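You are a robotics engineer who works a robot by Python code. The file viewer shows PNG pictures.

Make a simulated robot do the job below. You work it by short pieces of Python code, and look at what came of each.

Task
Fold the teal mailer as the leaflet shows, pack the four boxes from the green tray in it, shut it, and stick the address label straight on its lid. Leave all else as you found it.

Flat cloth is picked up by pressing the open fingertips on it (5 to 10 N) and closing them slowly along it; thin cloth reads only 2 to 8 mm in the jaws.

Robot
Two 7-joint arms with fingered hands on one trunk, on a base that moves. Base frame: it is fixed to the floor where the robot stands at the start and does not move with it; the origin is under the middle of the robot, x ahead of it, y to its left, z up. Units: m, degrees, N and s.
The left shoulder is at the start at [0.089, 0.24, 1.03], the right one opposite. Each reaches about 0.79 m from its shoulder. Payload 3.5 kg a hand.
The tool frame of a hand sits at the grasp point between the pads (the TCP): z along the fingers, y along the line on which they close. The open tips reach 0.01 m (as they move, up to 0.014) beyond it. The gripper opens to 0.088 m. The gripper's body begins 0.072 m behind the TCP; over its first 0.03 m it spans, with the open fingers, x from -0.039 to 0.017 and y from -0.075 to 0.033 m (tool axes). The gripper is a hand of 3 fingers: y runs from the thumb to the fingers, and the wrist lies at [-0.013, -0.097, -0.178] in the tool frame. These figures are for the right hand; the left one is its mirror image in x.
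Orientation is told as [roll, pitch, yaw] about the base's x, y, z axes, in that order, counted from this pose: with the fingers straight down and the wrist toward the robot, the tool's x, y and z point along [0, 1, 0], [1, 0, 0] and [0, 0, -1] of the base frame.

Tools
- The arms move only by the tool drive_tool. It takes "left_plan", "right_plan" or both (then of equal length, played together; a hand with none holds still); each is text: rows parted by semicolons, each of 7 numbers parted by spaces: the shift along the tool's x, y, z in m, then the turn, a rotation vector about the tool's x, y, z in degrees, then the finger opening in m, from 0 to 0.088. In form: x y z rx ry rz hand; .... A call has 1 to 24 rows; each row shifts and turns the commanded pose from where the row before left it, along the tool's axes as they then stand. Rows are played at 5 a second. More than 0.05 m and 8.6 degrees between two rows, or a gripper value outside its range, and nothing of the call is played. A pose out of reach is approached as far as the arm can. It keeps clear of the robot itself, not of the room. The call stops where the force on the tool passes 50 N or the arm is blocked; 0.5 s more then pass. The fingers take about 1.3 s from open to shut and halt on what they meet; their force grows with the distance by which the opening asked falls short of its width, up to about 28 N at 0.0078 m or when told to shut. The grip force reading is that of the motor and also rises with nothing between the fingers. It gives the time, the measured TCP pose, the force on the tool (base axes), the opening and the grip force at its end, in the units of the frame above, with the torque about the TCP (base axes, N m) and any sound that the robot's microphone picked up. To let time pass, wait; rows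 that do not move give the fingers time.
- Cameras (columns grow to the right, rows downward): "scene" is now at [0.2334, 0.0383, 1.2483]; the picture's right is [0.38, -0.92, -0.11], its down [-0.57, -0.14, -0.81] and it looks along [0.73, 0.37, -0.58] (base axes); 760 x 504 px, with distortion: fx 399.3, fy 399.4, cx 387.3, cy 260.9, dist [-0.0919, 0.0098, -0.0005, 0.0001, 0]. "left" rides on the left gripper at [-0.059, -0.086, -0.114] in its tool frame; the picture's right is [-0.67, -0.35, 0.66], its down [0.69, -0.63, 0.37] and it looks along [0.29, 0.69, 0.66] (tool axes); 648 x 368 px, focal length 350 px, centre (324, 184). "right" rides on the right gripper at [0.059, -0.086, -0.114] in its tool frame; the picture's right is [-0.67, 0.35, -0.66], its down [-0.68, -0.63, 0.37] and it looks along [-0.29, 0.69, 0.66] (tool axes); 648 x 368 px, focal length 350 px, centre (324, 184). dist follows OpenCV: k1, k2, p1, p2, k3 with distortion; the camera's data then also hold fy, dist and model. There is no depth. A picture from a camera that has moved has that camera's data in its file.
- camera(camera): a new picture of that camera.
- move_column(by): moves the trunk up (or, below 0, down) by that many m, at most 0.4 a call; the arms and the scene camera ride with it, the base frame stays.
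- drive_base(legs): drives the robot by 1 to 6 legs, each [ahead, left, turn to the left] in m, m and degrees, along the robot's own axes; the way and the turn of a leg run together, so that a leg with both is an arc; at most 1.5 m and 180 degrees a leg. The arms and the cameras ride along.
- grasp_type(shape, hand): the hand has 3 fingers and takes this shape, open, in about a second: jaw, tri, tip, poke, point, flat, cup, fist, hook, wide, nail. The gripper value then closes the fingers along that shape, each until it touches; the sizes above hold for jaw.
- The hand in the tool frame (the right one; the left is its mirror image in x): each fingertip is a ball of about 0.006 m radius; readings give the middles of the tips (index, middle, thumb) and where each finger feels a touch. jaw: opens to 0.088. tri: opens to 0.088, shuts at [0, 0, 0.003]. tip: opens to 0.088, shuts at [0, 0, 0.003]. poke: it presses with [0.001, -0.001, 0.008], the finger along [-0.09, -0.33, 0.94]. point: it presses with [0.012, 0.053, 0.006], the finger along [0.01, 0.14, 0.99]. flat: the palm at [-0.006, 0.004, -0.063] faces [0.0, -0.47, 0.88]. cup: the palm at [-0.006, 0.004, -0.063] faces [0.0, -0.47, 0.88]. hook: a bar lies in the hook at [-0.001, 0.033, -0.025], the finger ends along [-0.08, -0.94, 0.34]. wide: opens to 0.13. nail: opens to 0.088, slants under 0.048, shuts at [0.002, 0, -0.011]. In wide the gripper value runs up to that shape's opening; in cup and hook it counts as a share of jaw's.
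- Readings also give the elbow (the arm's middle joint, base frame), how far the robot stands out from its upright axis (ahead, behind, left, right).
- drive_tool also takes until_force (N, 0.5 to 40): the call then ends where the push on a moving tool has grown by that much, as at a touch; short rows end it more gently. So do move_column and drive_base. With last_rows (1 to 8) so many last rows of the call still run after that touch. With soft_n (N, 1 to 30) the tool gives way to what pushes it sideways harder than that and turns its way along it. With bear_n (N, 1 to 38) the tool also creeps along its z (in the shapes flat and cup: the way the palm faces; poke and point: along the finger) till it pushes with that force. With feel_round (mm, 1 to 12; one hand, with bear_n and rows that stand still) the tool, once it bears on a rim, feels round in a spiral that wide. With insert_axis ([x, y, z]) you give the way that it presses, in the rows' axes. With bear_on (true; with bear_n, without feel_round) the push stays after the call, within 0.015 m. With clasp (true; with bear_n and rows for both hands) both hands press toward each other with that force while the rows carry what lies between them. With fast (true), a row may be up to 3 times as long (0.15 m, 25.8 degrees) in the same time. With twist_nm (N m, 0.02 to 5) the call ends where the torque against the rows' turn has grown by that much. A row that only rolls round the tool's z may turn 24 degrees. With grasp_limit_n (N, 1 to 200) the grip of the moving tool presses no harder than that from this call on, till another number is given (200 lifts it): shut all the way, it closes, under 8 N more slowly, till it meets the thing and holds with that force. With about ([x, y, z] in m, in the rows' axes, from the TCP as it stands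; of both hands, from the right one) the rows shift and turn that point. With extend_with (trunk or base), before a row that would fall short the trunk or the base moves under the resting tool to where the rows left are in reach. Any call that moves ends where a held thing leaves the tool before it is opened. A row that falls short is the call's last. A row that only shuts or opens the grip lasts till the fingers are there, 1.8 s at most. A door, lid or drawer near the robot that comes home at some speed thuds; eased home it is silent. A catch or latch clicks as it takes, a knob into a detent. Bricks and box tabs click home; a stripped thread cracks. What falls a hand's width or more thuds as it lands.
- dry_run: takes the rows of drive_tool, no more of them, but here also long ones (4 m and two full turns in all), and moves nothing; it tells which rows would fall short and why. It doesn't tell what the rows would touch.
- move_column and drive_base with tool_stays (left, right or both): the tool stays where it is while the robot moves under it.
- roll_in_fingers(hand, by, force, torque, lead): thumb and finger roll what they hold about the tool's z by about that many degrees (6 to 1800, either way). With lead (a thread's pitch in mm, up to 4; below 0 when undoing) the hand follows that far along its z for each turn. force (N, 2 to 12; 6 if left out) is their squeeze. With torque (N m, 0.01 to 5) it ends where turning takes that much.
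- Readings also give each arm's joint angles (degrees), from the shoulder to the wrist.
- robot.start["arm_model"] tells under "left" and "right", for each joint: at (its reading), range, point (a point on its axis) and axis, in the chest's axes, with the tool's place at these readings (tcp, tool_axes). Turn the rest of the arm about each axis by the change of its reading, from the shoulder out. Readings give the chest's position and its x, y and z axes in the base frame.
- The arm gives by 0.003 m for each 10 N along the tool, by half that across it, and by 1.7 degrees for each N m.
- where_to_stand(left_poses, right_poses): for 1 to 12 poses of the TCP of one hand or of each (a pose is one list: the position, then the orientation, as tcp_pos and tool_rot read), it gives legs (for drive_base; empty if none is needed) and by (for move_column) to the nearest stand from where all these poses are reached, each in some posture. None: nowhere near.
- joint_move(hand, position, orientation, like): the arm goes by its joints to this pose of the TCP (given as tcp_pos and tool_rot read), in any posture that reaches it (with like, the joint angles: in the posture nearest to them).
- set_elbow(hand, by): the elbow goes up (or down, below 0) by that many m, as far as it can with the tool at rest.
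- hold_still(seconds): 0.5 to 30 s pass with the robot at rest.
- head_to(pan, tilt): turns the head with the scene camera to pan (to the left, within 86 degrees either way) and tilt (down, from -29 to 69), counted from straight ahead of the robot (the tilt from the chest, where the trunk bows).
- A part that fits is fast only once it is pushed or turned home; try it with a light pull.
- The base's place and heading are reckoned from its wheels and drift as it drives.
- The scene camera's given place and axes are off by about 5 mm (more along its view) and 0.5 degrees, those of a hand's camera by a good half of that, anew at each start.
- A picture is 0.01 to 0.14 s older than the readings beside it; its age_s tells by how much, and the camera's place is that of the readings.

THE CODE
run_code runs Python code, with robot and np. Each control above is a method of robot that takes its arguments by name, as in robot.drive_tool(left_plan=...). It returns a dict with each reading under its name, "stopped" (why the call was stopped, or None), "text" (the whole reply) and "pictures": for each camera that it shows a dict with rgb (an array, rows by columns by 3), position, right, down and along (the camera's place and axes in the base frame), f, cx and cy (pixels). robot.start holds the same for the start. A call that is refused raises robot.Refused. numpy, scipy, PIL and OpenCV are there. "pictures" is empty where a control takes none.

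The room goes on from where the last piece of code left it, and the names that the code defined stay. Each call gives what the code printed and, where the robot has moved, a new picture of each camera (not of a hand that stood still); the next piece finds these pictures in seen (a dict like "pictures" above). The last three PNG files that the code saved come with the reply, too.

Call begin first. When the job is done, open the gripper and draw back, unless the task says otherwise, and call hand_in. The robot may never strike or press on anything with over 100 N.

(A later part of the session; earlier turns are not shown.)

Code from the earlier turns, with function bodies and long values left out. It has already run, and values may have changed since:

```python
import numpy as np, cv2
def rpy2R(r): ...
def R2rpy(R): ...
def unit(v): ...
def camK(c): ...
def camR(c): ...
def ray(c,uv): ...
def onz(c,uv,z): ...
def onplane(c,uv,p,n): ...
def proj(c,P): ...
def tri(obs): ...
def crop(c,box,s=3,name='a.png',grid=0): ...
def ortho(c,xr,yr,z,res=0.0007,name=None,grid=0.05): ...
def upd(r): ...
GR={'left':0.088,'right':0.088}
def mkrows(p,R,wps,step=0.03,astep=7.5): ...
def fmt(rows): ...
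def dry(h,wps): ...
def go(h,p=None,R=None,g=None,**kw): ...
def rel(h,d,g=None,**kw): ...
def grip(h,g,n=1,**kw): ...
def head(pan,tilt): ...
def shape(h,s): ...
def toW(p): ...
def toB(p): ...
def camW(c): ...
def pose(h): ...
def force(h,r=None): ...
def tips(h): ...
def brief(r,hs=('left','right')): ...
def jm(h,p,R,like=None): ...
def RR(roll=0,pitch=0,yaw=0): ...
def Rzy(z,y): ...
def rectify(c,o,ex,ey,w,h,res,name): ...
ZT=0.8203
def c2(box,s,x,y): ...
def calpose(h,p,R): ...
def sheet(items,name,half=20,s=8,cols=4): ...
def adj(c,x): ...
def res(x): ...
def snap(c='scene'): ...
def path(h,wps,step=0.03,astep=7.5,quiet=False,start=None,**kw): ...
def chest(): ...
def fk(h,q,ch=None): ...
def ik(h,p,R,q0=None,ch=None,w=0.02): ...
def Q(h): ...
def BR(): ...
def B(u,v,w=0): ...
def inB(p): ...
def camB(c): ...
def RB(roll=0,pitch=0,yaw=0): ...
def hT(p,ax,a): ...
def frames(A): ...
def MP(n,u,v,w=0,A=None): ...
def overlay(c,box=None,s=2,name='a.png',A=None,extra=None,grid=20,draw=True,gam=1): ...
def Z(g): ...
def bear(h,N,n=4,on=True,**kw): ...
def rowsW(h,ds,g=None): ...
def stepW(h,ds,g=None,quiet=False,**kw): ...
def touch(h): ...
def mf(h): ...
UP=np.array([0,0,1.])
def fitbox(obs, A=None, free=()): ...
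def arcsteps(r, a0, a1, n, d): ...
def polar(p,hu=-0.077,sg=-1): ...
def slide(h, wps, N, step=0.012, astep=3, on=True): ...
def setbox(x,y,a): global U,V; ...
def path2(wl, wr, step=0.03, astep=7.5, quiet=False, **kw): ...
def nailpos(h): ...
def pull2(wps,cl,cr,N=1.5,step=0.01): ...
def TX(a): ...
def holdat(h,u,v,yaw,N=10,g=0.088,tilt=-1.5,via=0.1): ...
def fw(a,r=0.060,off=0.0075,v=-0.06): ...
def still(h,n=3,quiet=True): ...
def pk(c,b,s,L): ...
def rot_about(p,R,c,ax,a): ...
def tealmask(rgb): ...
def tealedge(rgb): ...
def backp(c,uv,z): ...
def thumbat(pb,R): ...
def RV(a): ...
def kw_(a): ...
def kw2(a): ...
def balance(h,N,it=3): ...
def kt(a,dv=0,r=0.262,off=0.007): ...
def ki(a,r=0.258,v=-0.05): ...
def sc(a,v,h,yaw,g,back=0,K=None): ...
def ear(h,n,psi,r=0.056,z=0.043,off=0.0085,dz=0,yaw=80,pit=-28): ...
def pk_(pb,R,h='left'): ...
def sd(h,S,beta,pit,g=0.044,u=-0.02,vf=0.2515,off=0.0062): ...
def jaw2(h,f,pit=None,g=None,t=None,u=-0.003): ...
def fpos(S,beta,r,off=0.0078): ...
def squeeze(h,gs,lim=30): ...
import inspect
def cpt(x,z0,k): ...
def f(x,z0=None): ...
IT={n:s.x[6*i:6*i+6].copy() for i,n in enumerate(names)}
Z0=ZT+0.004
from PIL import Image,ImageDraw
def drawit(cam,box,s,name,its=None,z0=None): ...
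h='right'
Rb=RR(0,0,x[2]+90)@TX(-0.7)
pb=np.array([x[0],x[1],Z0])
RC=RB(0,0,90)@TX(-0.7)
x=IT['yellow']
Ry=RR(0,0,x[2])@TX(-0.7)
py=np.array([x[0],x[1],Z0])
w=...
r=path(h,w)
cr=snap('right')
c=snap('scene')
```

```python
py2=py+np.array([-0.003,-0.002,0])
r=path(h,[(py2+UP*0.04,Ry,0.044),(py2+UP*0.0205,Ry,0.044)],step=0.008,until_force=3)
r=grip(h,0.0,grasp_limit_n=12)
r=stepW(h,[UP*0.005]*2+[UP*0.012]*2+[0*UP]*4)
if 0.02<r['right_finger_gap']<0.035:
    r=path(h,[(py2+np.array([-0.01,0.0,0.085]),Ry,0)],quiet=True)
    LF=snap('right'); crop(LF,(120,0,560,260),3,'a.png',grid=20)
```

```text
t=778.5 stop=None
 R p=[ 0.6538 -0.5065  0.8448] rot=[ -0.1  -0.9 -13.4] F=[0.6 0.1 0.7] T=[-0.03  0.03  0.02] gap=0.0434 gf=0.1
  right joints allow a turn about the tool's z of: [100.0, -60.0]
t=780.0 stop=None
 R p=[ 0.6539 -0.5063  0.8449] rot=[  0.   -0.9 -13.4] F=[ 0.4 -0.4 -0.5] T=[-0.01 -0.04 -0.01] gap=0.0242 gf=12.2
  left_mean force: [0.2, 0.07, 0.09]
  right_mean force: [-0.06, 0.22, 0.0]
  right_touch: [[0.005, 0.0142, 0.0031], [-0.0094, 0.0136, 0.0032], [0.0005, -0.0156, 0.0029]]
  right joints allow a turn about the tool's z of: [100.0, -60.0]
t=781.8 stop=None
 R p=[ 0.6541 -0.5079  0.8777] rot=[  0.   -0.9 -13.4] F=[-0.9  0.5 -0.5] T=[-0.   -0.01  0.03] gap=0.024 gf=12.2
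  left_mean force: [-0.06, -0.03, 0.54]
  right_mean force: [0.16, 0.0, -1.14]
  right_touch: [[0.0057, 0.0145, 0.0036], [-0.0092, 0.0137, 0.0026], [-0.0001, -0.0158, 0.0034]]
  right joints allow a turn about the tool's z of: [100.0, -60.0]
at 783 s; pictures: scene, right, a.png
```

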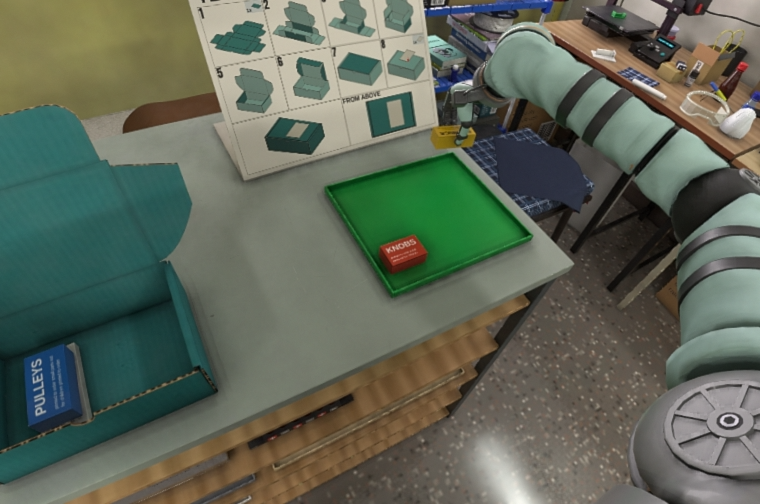

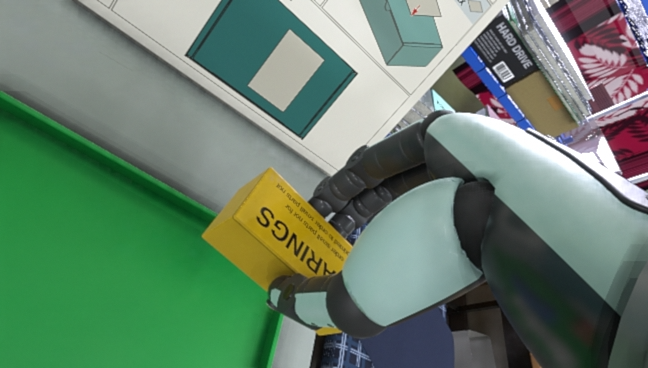

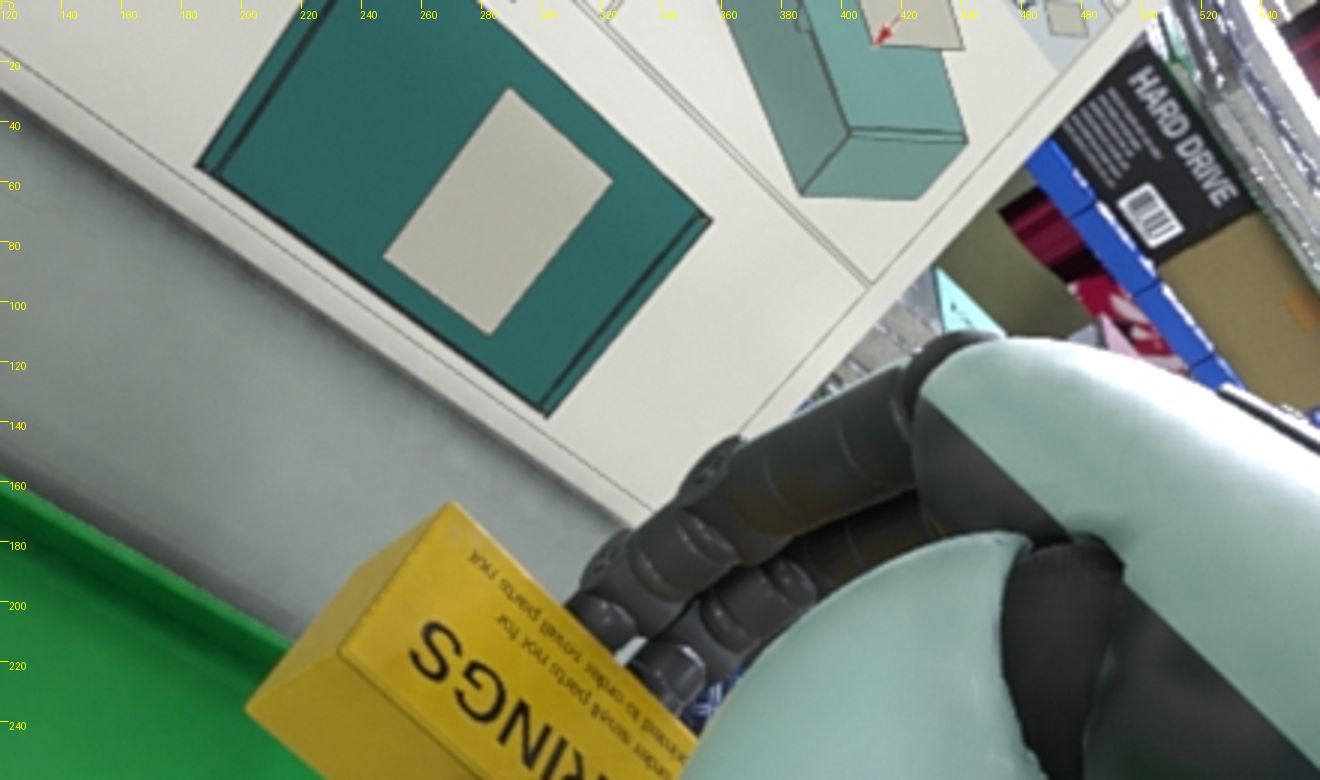

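```python
r=path(h,[(np.array([0.63,-0.50,ZT+0.20]),Ry,0)],quiet=True)
LF2=snap('right')
r=path(h,[(np.array([0.62,-0.38,ZT+0.20]),Ry,0)],quiet=True)
LF3=snap('right')
import cv2
def rotsave(c,name,ang=-38,s=2.6):
    im=Image.fromarray(c['rgb']).resize((int(648*s),int(368*s)),Image.BICUBIC).rotate(-ang,expand=True,resample=Image.BICUBIC); W_,H_=im.size
    im.crop((0,0,W_,int(H_*0.62))).save(name)
rotsave(LF2,'a.png'); rotsave(LF3,'b.png')
w=[(np.array([0.50,-0.25,ZT+0.14]),RR(0,0,45),0),(B(-0.003,-0.13,0.13),RC,0),(B(0.004,-0.014,0.125),RC,0)]
print(dry(h,w)); r=path(h,w,step=0.025); print(Q(h)); head(5,48)
```

```text
every row is in reach
right fingertips at the last pose, as now bent (base frame): [[0.518, 0.151, 0.941], [0.531, 0.157, 0.942], [0.537, 0.119, 0.941]]
t=790.6 stop=None
 R p=[0.5005 0.0758 0.944 ] rot=[-0.3 -0.5 90.6] F=[-0.6 -0.6 -0.7] T=[-0.   -0.01 -0.02] gap=0.0243 gf=12.5
  right_touch: [[0.0062, 0.0147, 0.0034], [-0.009, 0.0146, 0.003], [-0.0001, -0.0154, 0.0017]]
  right joints allow a turn about the tool's z of: [130.0, -80.0]
[ 81.4  22.4 -48.2  89.5 106.5 -88.6  10.5]
at 792 s; pictures: scene, right, a.png, b.png
```

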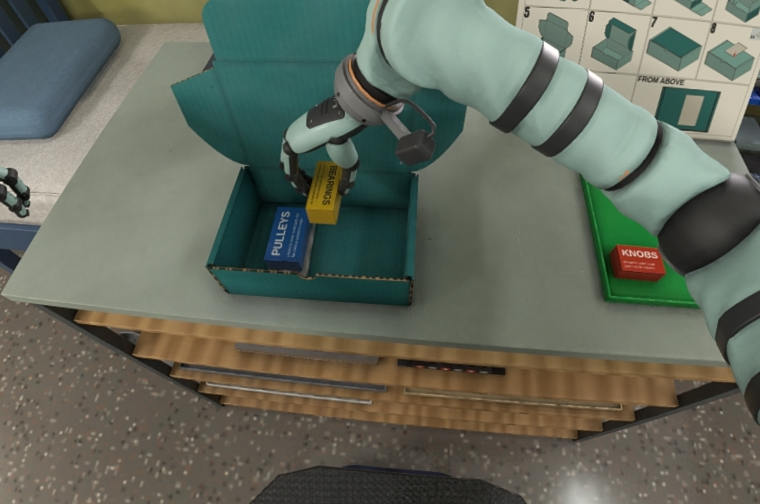

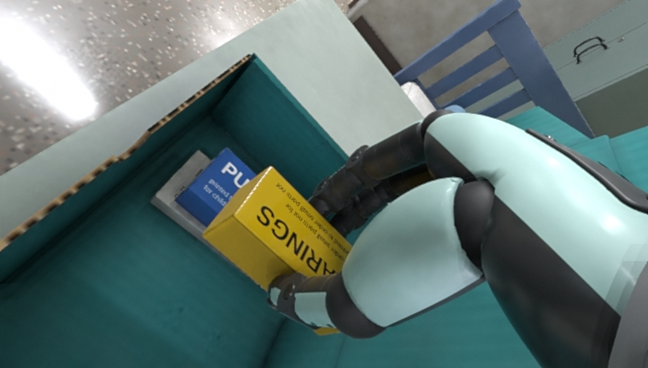

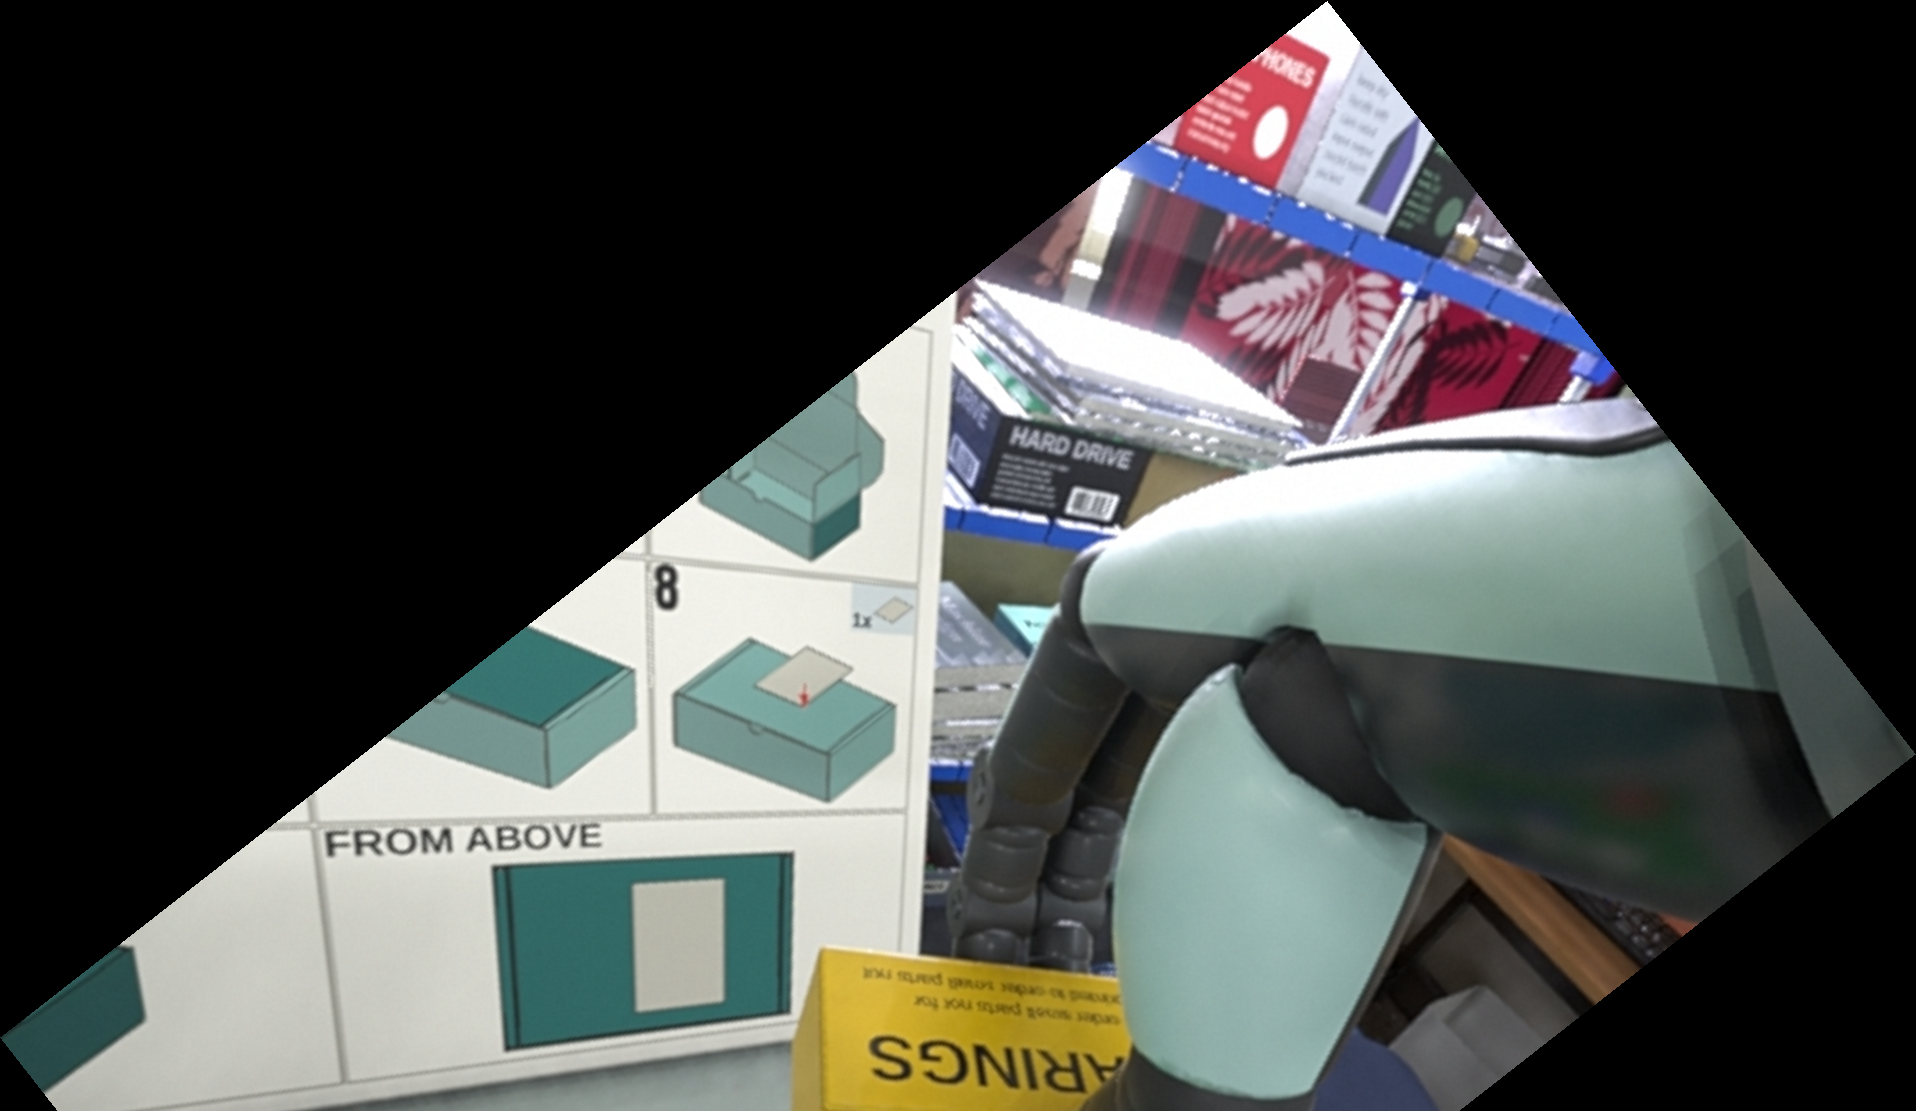

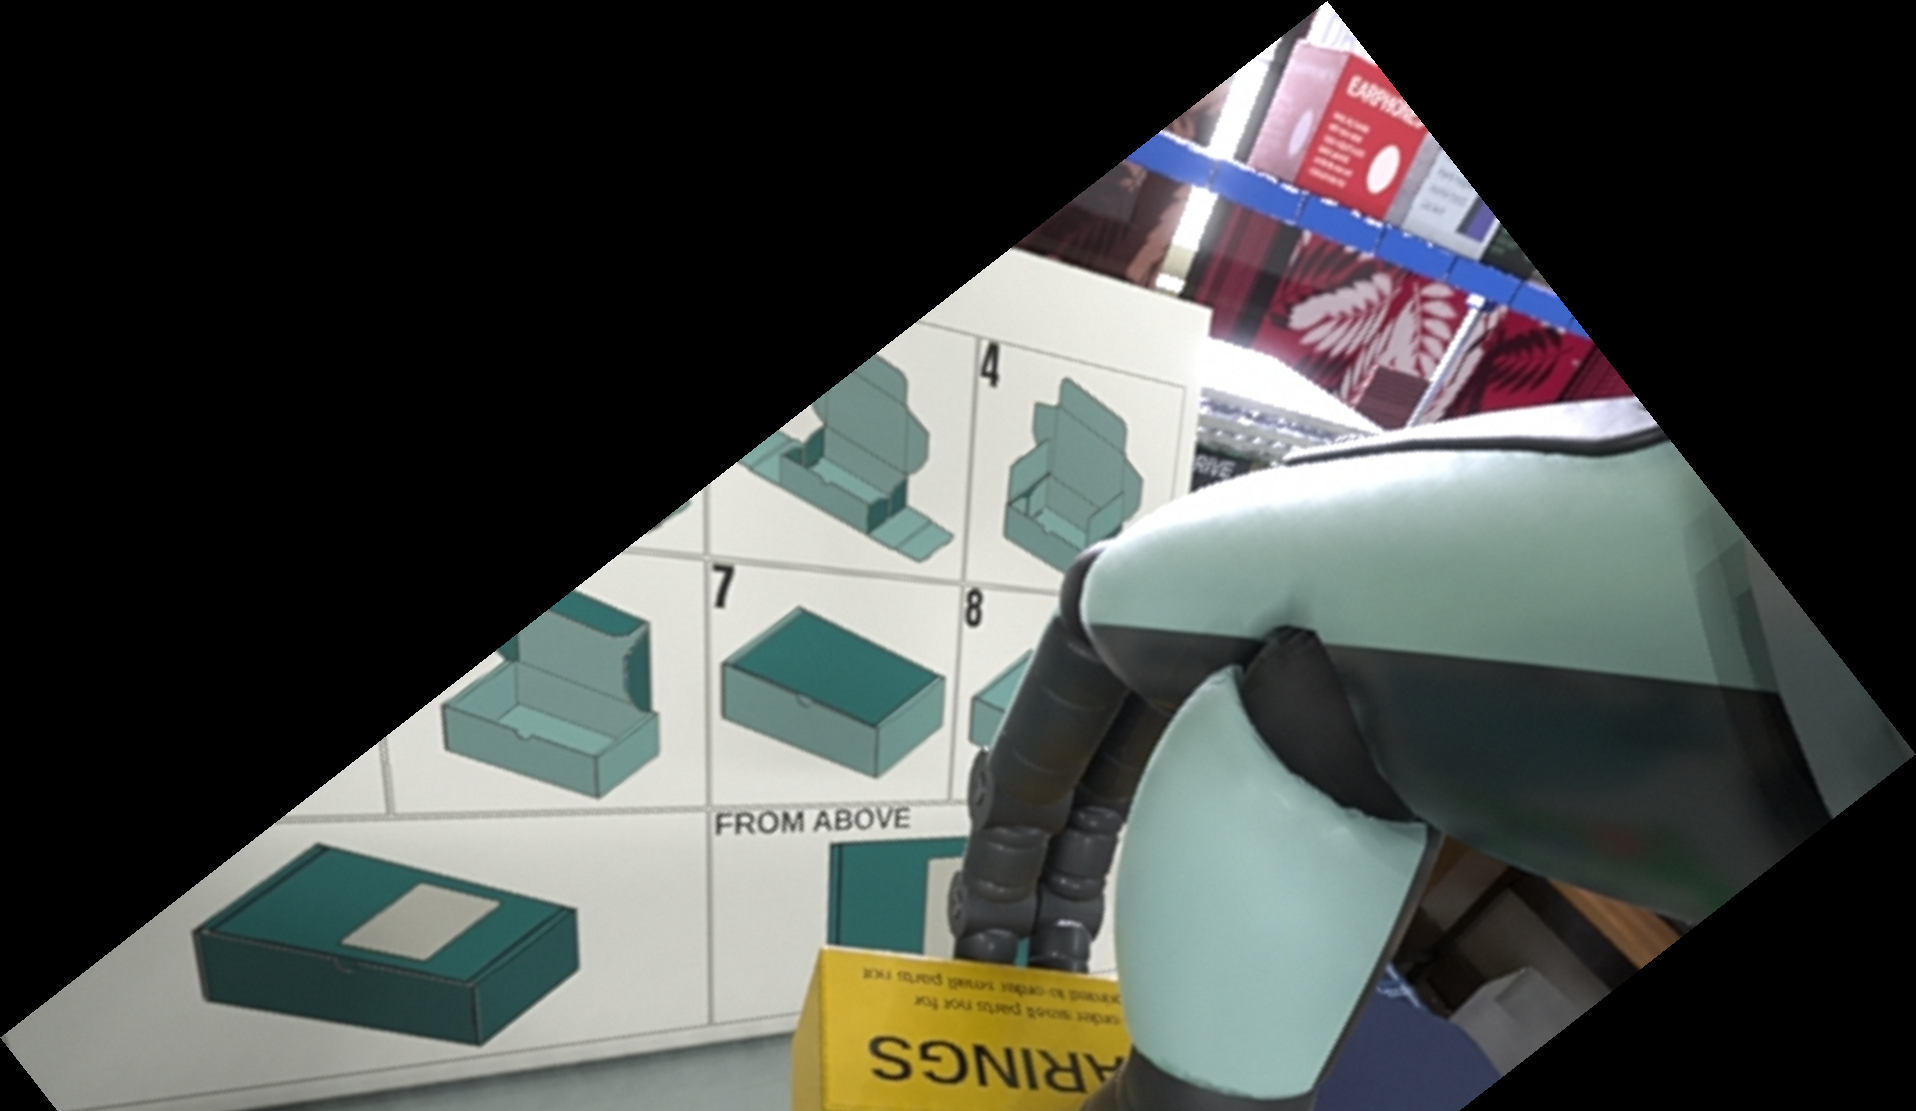

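```python
Hm=cv2.getPerspectiveTransform(np.float32([(493,867),(794,853),(790,1013),(505,1051)]),np.float32([(0.0785,0.119),(0.0785,-0.119),(-0.0785,-0.119),(-0.0785,0.119)]))
Lq=cv2.perspectiveTransform(np.float32([[(632,883),(724,878),(723,1002),(635,1013)]]),Hm)[0]; print(Lq.round(4),Lq.mean(0))
r=path(h,[(B(0.006,-0.014,0.033),RC,0)],step=0.015,until_force=4)
if not r['stopped']:
    r=stepW(h,[-UP*0.002]*8,until_force=2)
    print(inB(pose(h)[0]))
    r=grip(h,0.037)
    r=stepW(h,[UP*0.01]+[UP*0.022]*4,until_force=4)
    x=IT['red']; Rr=RR(0,0,x[2])@TX(-0.7); pr=np.array([x[0],x[1],Z0])
    w=[(B(-0.005,-0.15,0.125),RB(0,0,80),0.05),(pr+UP*0.09,Rr,0.058),(pr+UP*0.045,Rr,0.058)]
    d=dry(h,w+[(pr+UP*0.014,Rr,0.058)]); print(d)
    if d.startswith('every'):
        r=path(h,w); print(Q(h))
        cr=snap('right'); drawit(cr,(100,60,500,368),3,'a.png',its={'r':IT['red']})
```

```text
[[ 0.0591  0.0184]
 [ 0.0588 -0.057 ]
 [-0.0587 -0.0566]
 [-0.0589  0.0185]] [ 0.     -0.0192]
t=796.2 stop=None
 R p=[0.5    0.0792 0.8518] rot=[-0.2 -0.6 90.9] F=[-0.1  0.4  0. ] T=[-0.01 -0.04  0.  ] gap=0.0235 gf=12.4
  right_touch: [[0.0045, 0.0138, 0.0035], [-0.0084, 0.0141, 0.0027], [-0.0006, -0.0154, 0.0027]]
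  right joints allow a turn about the tool's z of: [110.0, -80.0]
t=798.0 stop=stopped in row 7 (right hand): the force on the tool changed by as much as was asked; the commanded pose now lies on the row's line, as far along as the tool got
 R p=[0.4996 0.0801 0.8443] rot=[-0.2 -0.6 90.9] F=[-0.2 -0.2  0.1] T=[ 0.02 -0.02  0.01] gap=0.0235 gf=12.5
  right_touch: [[0.005, 0.0139, 0.0035], [-0.0089, 0.014, 0.0036], [0.0001, -0.0159, 0.0029]]
  right joints allow a turn about the tool's z of: [120.0, -80.0]
  stopped in row 7 (right hand): the force on the tool changed by as much as was asked; the commanded pose now lies on the row's line, as far along as the tool got
[ 0.0059 -0.012   0.024 ]
t=799.4 stop=None
 R p=[0.4998 0.08   0.8444] rot=[-0.2 -0.6 90.9] F=[-1.4 -0.2 -0.1] T=[ 0.02  0.   -0.06] gap=0.0364 gf=0.0
  left_mean force: [-0.02, -0.07, -0.17]
  right_mean force: [-0.12, 0.11, 0.07]
  right joints allow a turn about the tool's z of: [120.0, -80.0]
t=803.8 stop=None
 R p=[0.4999 0.0781 0.94  ] rot=[-0.2 -0.6 90.9] F=[-0.5  0.3 -0.8] T=[-0.01  0.04  0.07] gap=0.0364 gf=0.0
  right joints allow a turn about the tool's z of: [130.0, -80.0]
every row is in reach
right fingertips at the last pose, as now bent (base frame): [[0.699, -0.226, 0.836], [0.704, -0.238, 0.836], [0.654, -0.247, 0.835]]
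t=808.0 stop=None
 R p=[ 0.5022 -0.3259  0.87  ] rot=[ 0.3 -0.5 -1.4] F=[0.3 1.4 0.3] T=[ 0.01  0.03 -0.01] gap=0.058 gf=0.1
  right joints allow a turn about the tool's z of: [50.0, -150.0]
[ 36.1  81.3 -31.5 129.2  70.1 -80.6  85.4]
at 808 s; pictures: scene, right, a.png
```

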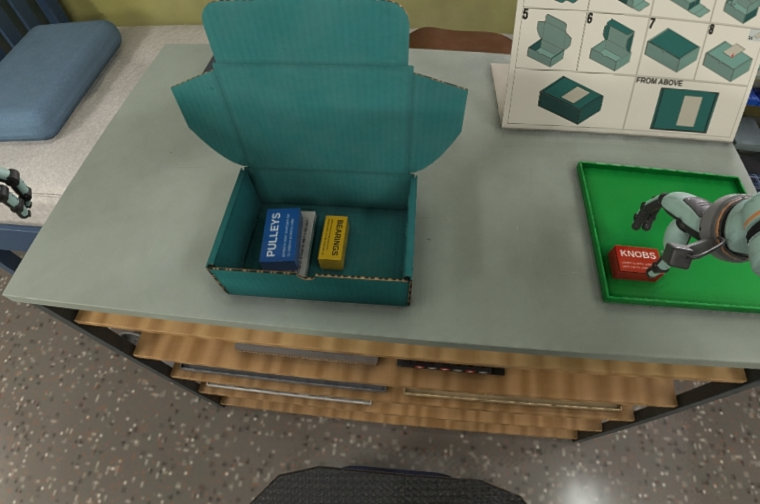

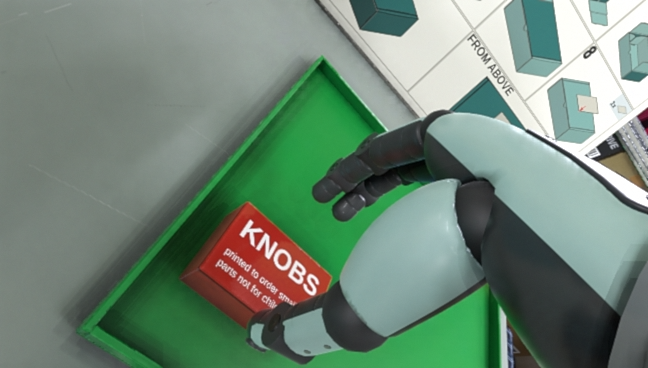

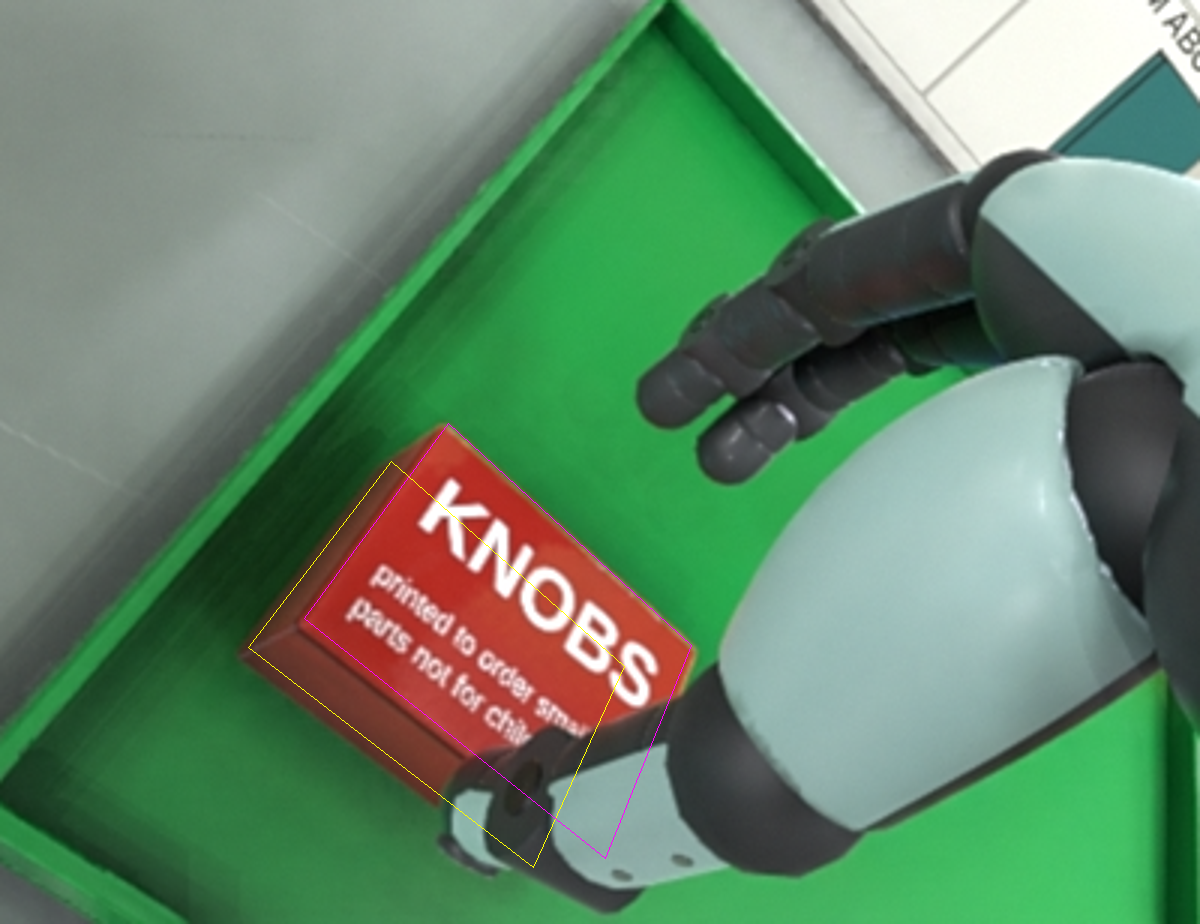

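```python
r=path(h,[(pr+UP*0.0145+np.array([-0.0005,0.001,0]),Rr,0.058)],step=0.01,until_force=3)
r=grip(h,0.0,grasp_limit_n=12)
r=stepW(h,[UP*0.005]*2+[UP*0.012]*2+[0*UP]*4)
R0=RB(0,0,0)@TX(-0.7)
if 0.03<r['right_finger_gap']<0.045:
    w=[(pr+UP*0.11,Rr,0),(B(0.0,-0.15,0.12),R0,0),(B(0.008,-0.063,0.115),R0,0)]
    d=dry(h,w+[(B(0.008,-0.063,0.018),R0,0)]); print(d)
    if d.startswith('every'):
        r=path(h,w,step=0.025); print(Q(h))
    c=snap('scene'); overlay(c,(150,30,520,400),3,'a.png')
```

```text
t=809.6 stop=None
 R p=[ 0.499  -0.328   0.8383] rot=[-0.2 -0.5 -1.4] F=[ 0.  -0.4 -0.7] T=[ 0.    0.01 -0.02] gap=0.058 gf=0.1
  right joints allow a turn about the tool's z of: [50.0, -290.0]
t=811.3 stop=None
 R p=[ 0.499  -0.328   0.8385] rot=[-0.3 -0.5 -1.4] F=[ 0.2 -0.2 -0.4] T=[-0.01  0.01 -0.02] gap=0.0329 gf=12.1
  left_mean force: [-0.12, 0.0, 0.01]
  right_mean force: [-0.1, 0.03, 0.1]
  right_touch: [[0.0049, 0.0174, 0.0026], [-0.0082, 0.0181, 0.0032], [-0.0003, -0.0219, 0.0032]]
  right joints allow a turn about the tool's z of: [50.0, -290.0]
t=813.0 stop=None
 R p=[ 0.4996 -0.3279  0.8729] rot=[-0.3 -0.5 -1.4] F=[ 0.5 -1.1 -0.6] T=[-0.01  0.03 -0.01] gap=0.0327 gf=11.6
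  left_mean force: [0.15, 0.07, 0.02]
  right_mean force: [-0.02, -0.11, -0.34]
  right_touch: [[0.0052, 0.0179, 0.0028], [-0.0091, 0.0178, 0.0035], [-0.0002, -0.0231, 0.0029]]
  right joints allow a turn about the tool's z of: [50.0, -150.0]
every row is in reach
right fingertips at the last pose, as now bent (base frame): [[0.572, 0.107, 0.835], [0.578, 0.095, 0.835], [0.53, 0.086, 0.835]]
t=817.2 stop=None
 R p=[0.5105 0.0276 0.9356] rot=[ 0.2  0.1 -0.1] F=[-0.1 -0.3 -0.4] T=[-0.02  0.01 -0.01] gap=0.0327 gf=11.8
  right_touch: [[0.0035, 0.0185, 0.0027], [-0.0089, 0.0182, 0.0031], [-0.0004, -0.0223, 0.003]]
  right joints allow a turn about the tool's z of: [50.0, -160.0]
[  89.5   24.1  -63.8  105.7   91.2 -128.3  136.3]
at 817 s; pictures: scene, right, a.png
```

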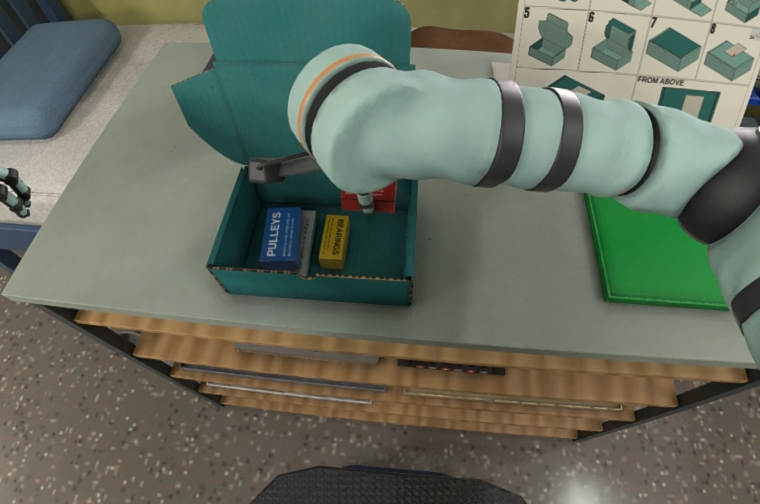

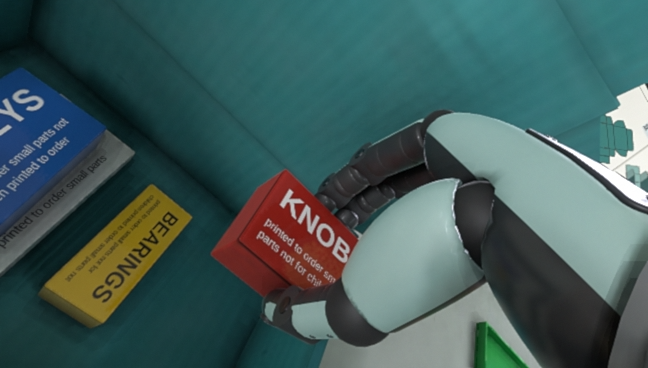

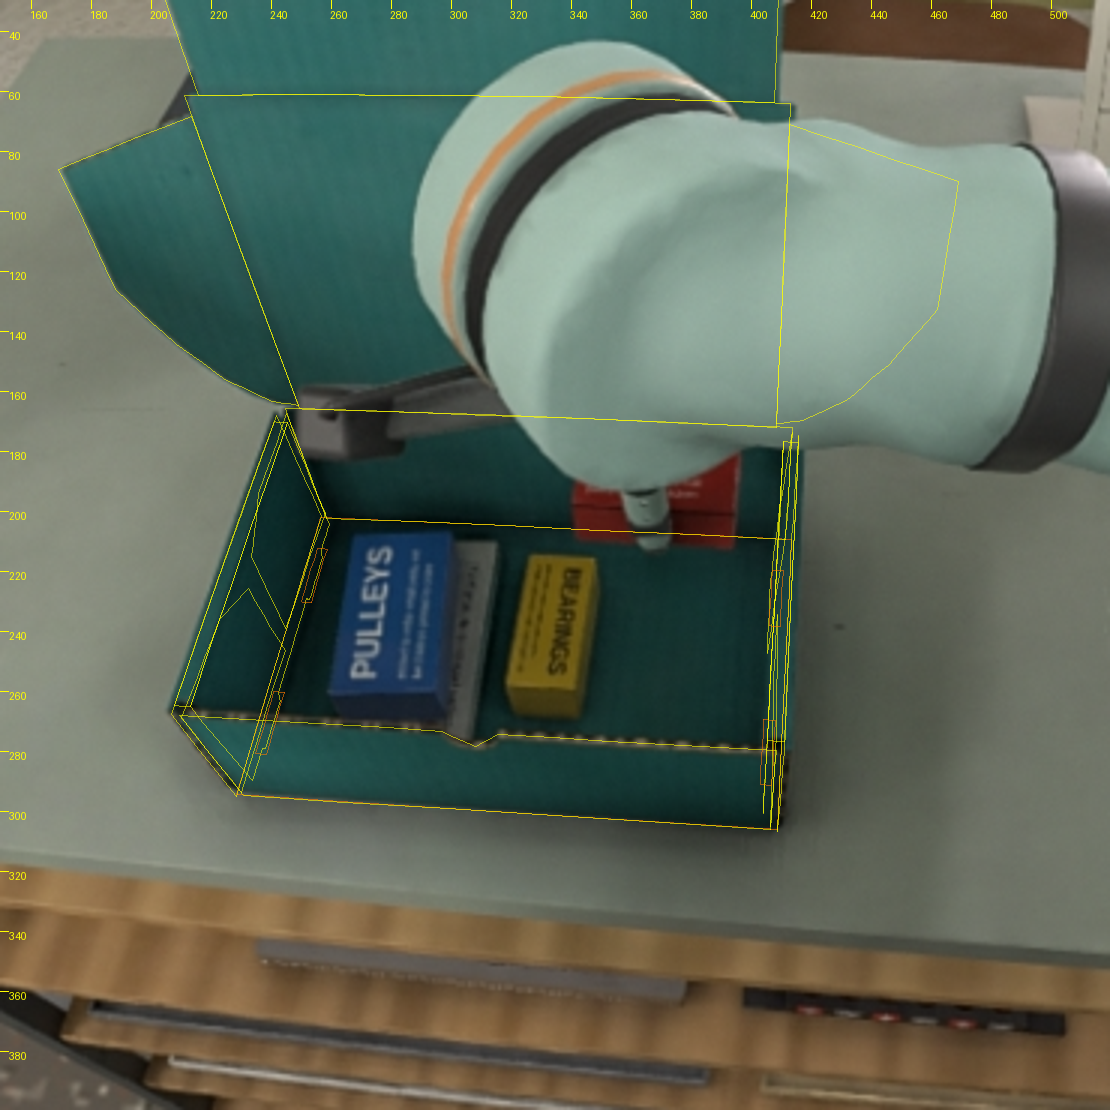

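```python
still(h,2); print(inB(pose(h)[0]))
r=path(h,[(B(0.009,-0.064,0.09),R0,0),(B(0.009,-0.064,0.028),R0,0)],step=0.015,until_force=4)
if not r['stopped']:
    r=stepW(h,[-UP*0.002]*8,until_force=2)
    print(inB(pose(h)[0]))
    r=grip(h,0.048)
    r=stepW(h,[UP*0.01]+[UP*0.024]*4,until_force=4)
    r=path(h,[(B(-0.02,-0.18,0.14),RB(0,0,40),0.048),(B(-0.04,-0.27,0.14),RB(0,0,75),0.048)]); print(Q(h))
c=snap('scene'); overlay(c,(150,0,520,400),3,'a.png')
```

```text
[ 0.0159 -0.0642  0.1155]
t=821.8 stop=None
 R p=[0.5011 0.031  0.8495] rot=[ 0.1 -0.2 -0.2] F=[ 0.3 -0.1 -1. ] T=[0.02 0.02 0.01] gap=0.0329 gf=12.2
  right_touch: [[0.0048, 0.0178, 0.0026], [-0.0091, 0.0172, 0.0026], [-0.0004, -0.0218, 0.0033]]
  right joints allow a turn about the tool's z of: [30.0, -200.0]
t=823.8 stop=stopped in row 8 (right hand): the force on the tool changed by as much as was asked; the commanded pose now lies on the row's line, as far along as the tool got
 R p=[0.5015 0.0296 0.8378] rot=[ 0.1 -0.3  0.1] F=[ 0.5 -0.8  1.5] T=[-0.01 -0.04  0.01] gap=0.0335 gf=11.7
  right_touch: [[0.0036, 0.0184, 0.003], [-0.0092, 0.0176, 0.0032], [-0.0002, -0.0217, 0.0024]]
  right joints allow a turn about the tool's z of: [30.0, -320.0]
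  stopped in row 8 (right hand): the force on the tool changed by as much as was asked; the commanded pose now lies on the row's line, as far along as the tool got
[ 0.0069 -0.0625  0.0175]
t=825.1 stop=None
 R p=[0.5016 0.0297 0.8376] rot=[ 0.1 -0.2  0.1] F=[ 0.5  0.4 -1. ] T=[-0.01 -0.04  0.01] gap=0.0475 gf=0.0
  left_mean force: [-0.21, -0.18, -0.01]
  right_mean force: [-0.11, 0.07, 0.31]
  right joints allow a turn about the tool's z of: [30.0, -320.0]
t=829.8 stop=None
 R p=[0.5027 0.0283 0.9425] rot=[ 0.1 -0.3  0.1] F=[-1.   0.4  0.2] T=[ 0.02 -0.03  0.  ] gap=0.0476 gf=0.0
  right joints allow a turn about the tool's z of: [50.0, -160.0]
t=832.4 stop=None
 R p=[ 0.4538 -0.1771  0.9628] rot=[ 0.8 -0.8 75.8] F=[-0.7  0.3 -0.1] T=[-0.05 -0.04 -0.01] gap=0.0476 gf=0.0
  right joints allow a turn about the tool's z of: [110.0, -60.0]
[  51.    57.6  -18.7  123.4  121.9 -100.    19.2]
at 832 s; pictures: scene, right, a.png
```

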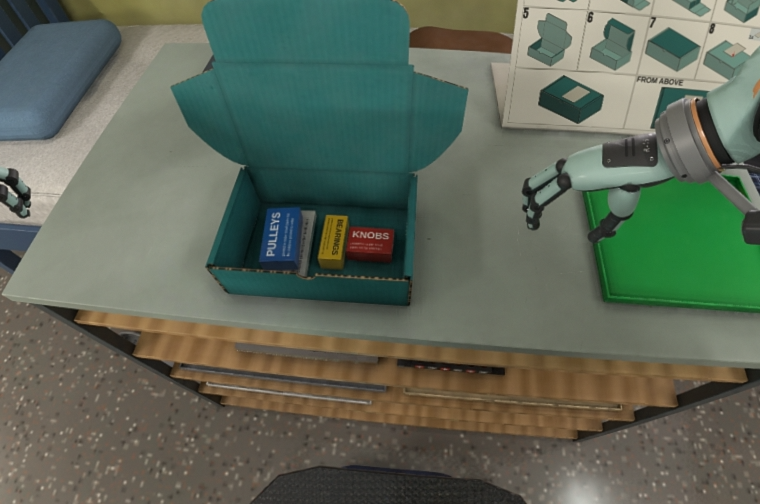

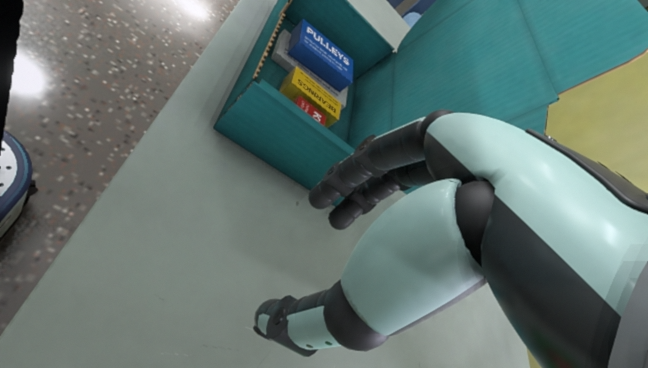

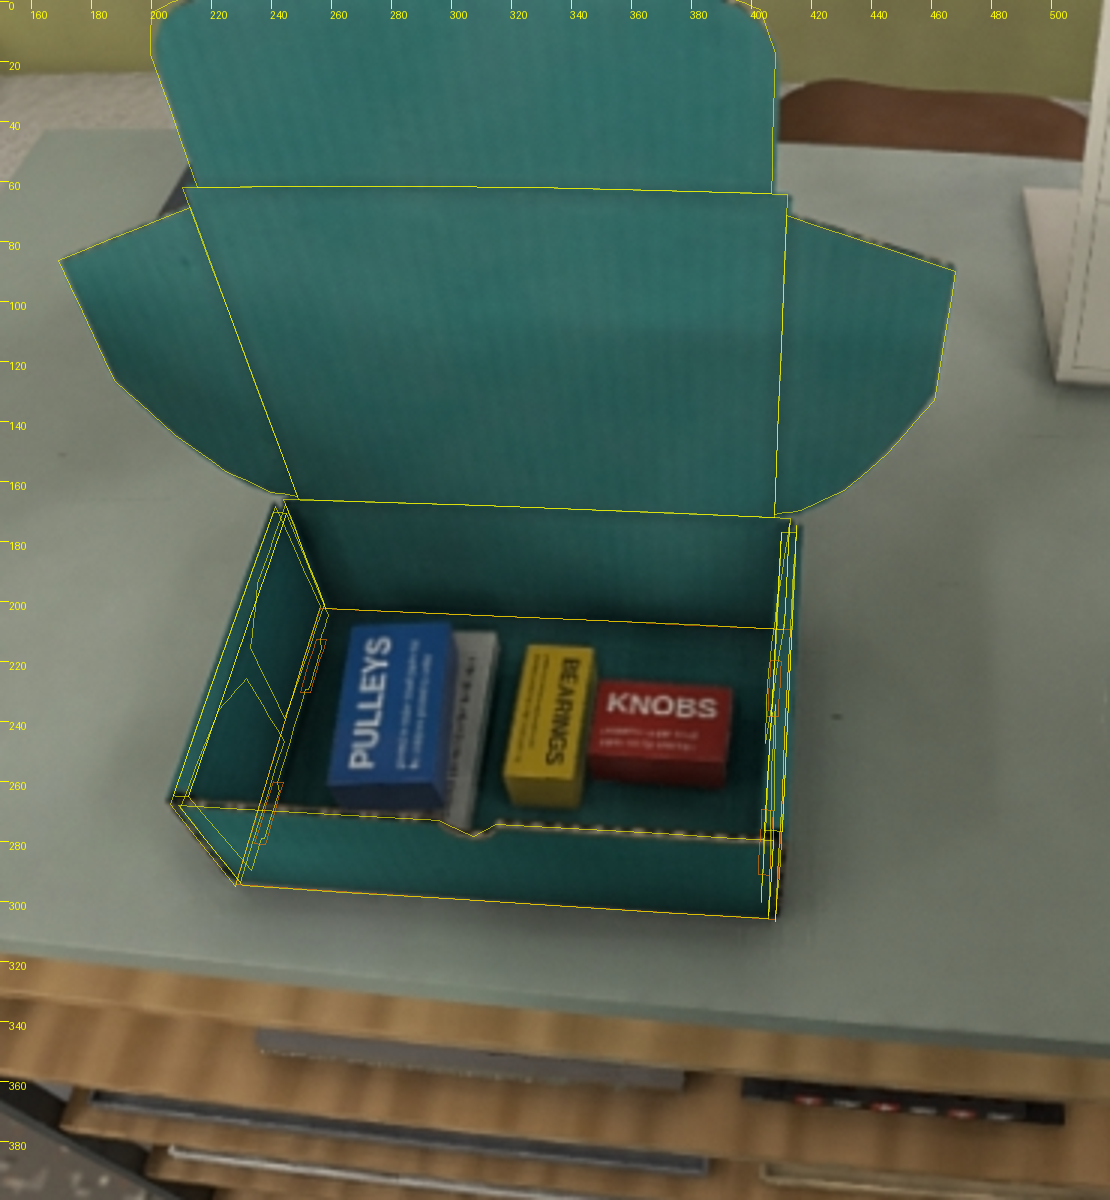

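```python
r=path('right',[(B(-0.04,-0.39,0.16),RB(0,0,80),0.048)],quiet=True)
r=path('left',[(B(-0.04,0.27,0.16),RB(0,0,-80),0.048)],quiet=True)
r=upd(robot.drive_base(legs=[[0.0,0.12,0]])); print(r['stopped'],chest()[0])
r=upd(robot.move_column(by=0.13)); print(chest()[0],inB(pose('left')[0]),inB(pose('right')[0]))
shape('left','tip'); shape('right','tip')
for g in (0.05,0.03,0.012,0.0):
    r=upd(robot.drive_tool(left_plan=fmt([Z(g)]*2),right_plan=fmt([Z(g)]*2))); GR['left']=GR['right']=g
    print(g,r['right_finger_gap'],r['right_fingertips'],r['left_fingertips'])
head(0,50)
c=snap('scene'); overlay(c,(220,60,540,380),4,'a.png')
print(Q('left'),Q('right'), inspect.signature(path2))
```

```text
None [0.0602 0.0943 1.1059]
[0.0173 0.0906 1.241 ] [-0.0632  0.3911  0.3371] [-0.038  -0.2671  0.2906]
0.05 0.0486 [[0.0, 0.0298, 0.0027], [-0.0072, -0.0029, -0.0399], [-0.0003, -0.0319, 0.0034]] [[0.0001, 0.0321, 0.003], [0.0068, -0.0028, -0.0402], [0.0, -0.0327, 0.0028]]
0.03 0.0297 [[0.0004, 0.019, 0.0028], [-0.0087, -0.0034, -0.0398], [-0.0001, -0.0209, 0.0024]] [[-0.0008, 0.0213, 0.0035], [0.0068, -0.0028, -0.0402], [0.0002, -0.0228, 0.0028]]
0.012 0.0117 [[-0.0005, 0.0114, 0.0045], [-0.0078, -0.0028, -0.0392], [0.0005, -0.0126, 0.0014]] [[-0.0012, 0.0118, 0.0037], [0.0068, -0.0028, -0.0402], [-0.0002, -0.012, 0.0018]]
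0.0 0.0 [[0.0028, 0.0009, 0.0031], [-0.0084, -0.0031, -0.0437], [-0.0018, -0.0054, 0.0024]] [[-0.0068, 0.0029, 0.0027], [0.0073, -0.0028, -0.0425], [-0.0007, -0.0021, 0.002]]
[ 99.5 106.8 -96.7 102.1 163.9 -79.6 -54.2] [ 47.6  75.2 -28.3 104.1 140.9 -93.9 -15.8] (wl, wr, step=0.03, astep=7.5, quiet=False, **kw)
at 848 s; pictures: scene, right, left, a.png
```

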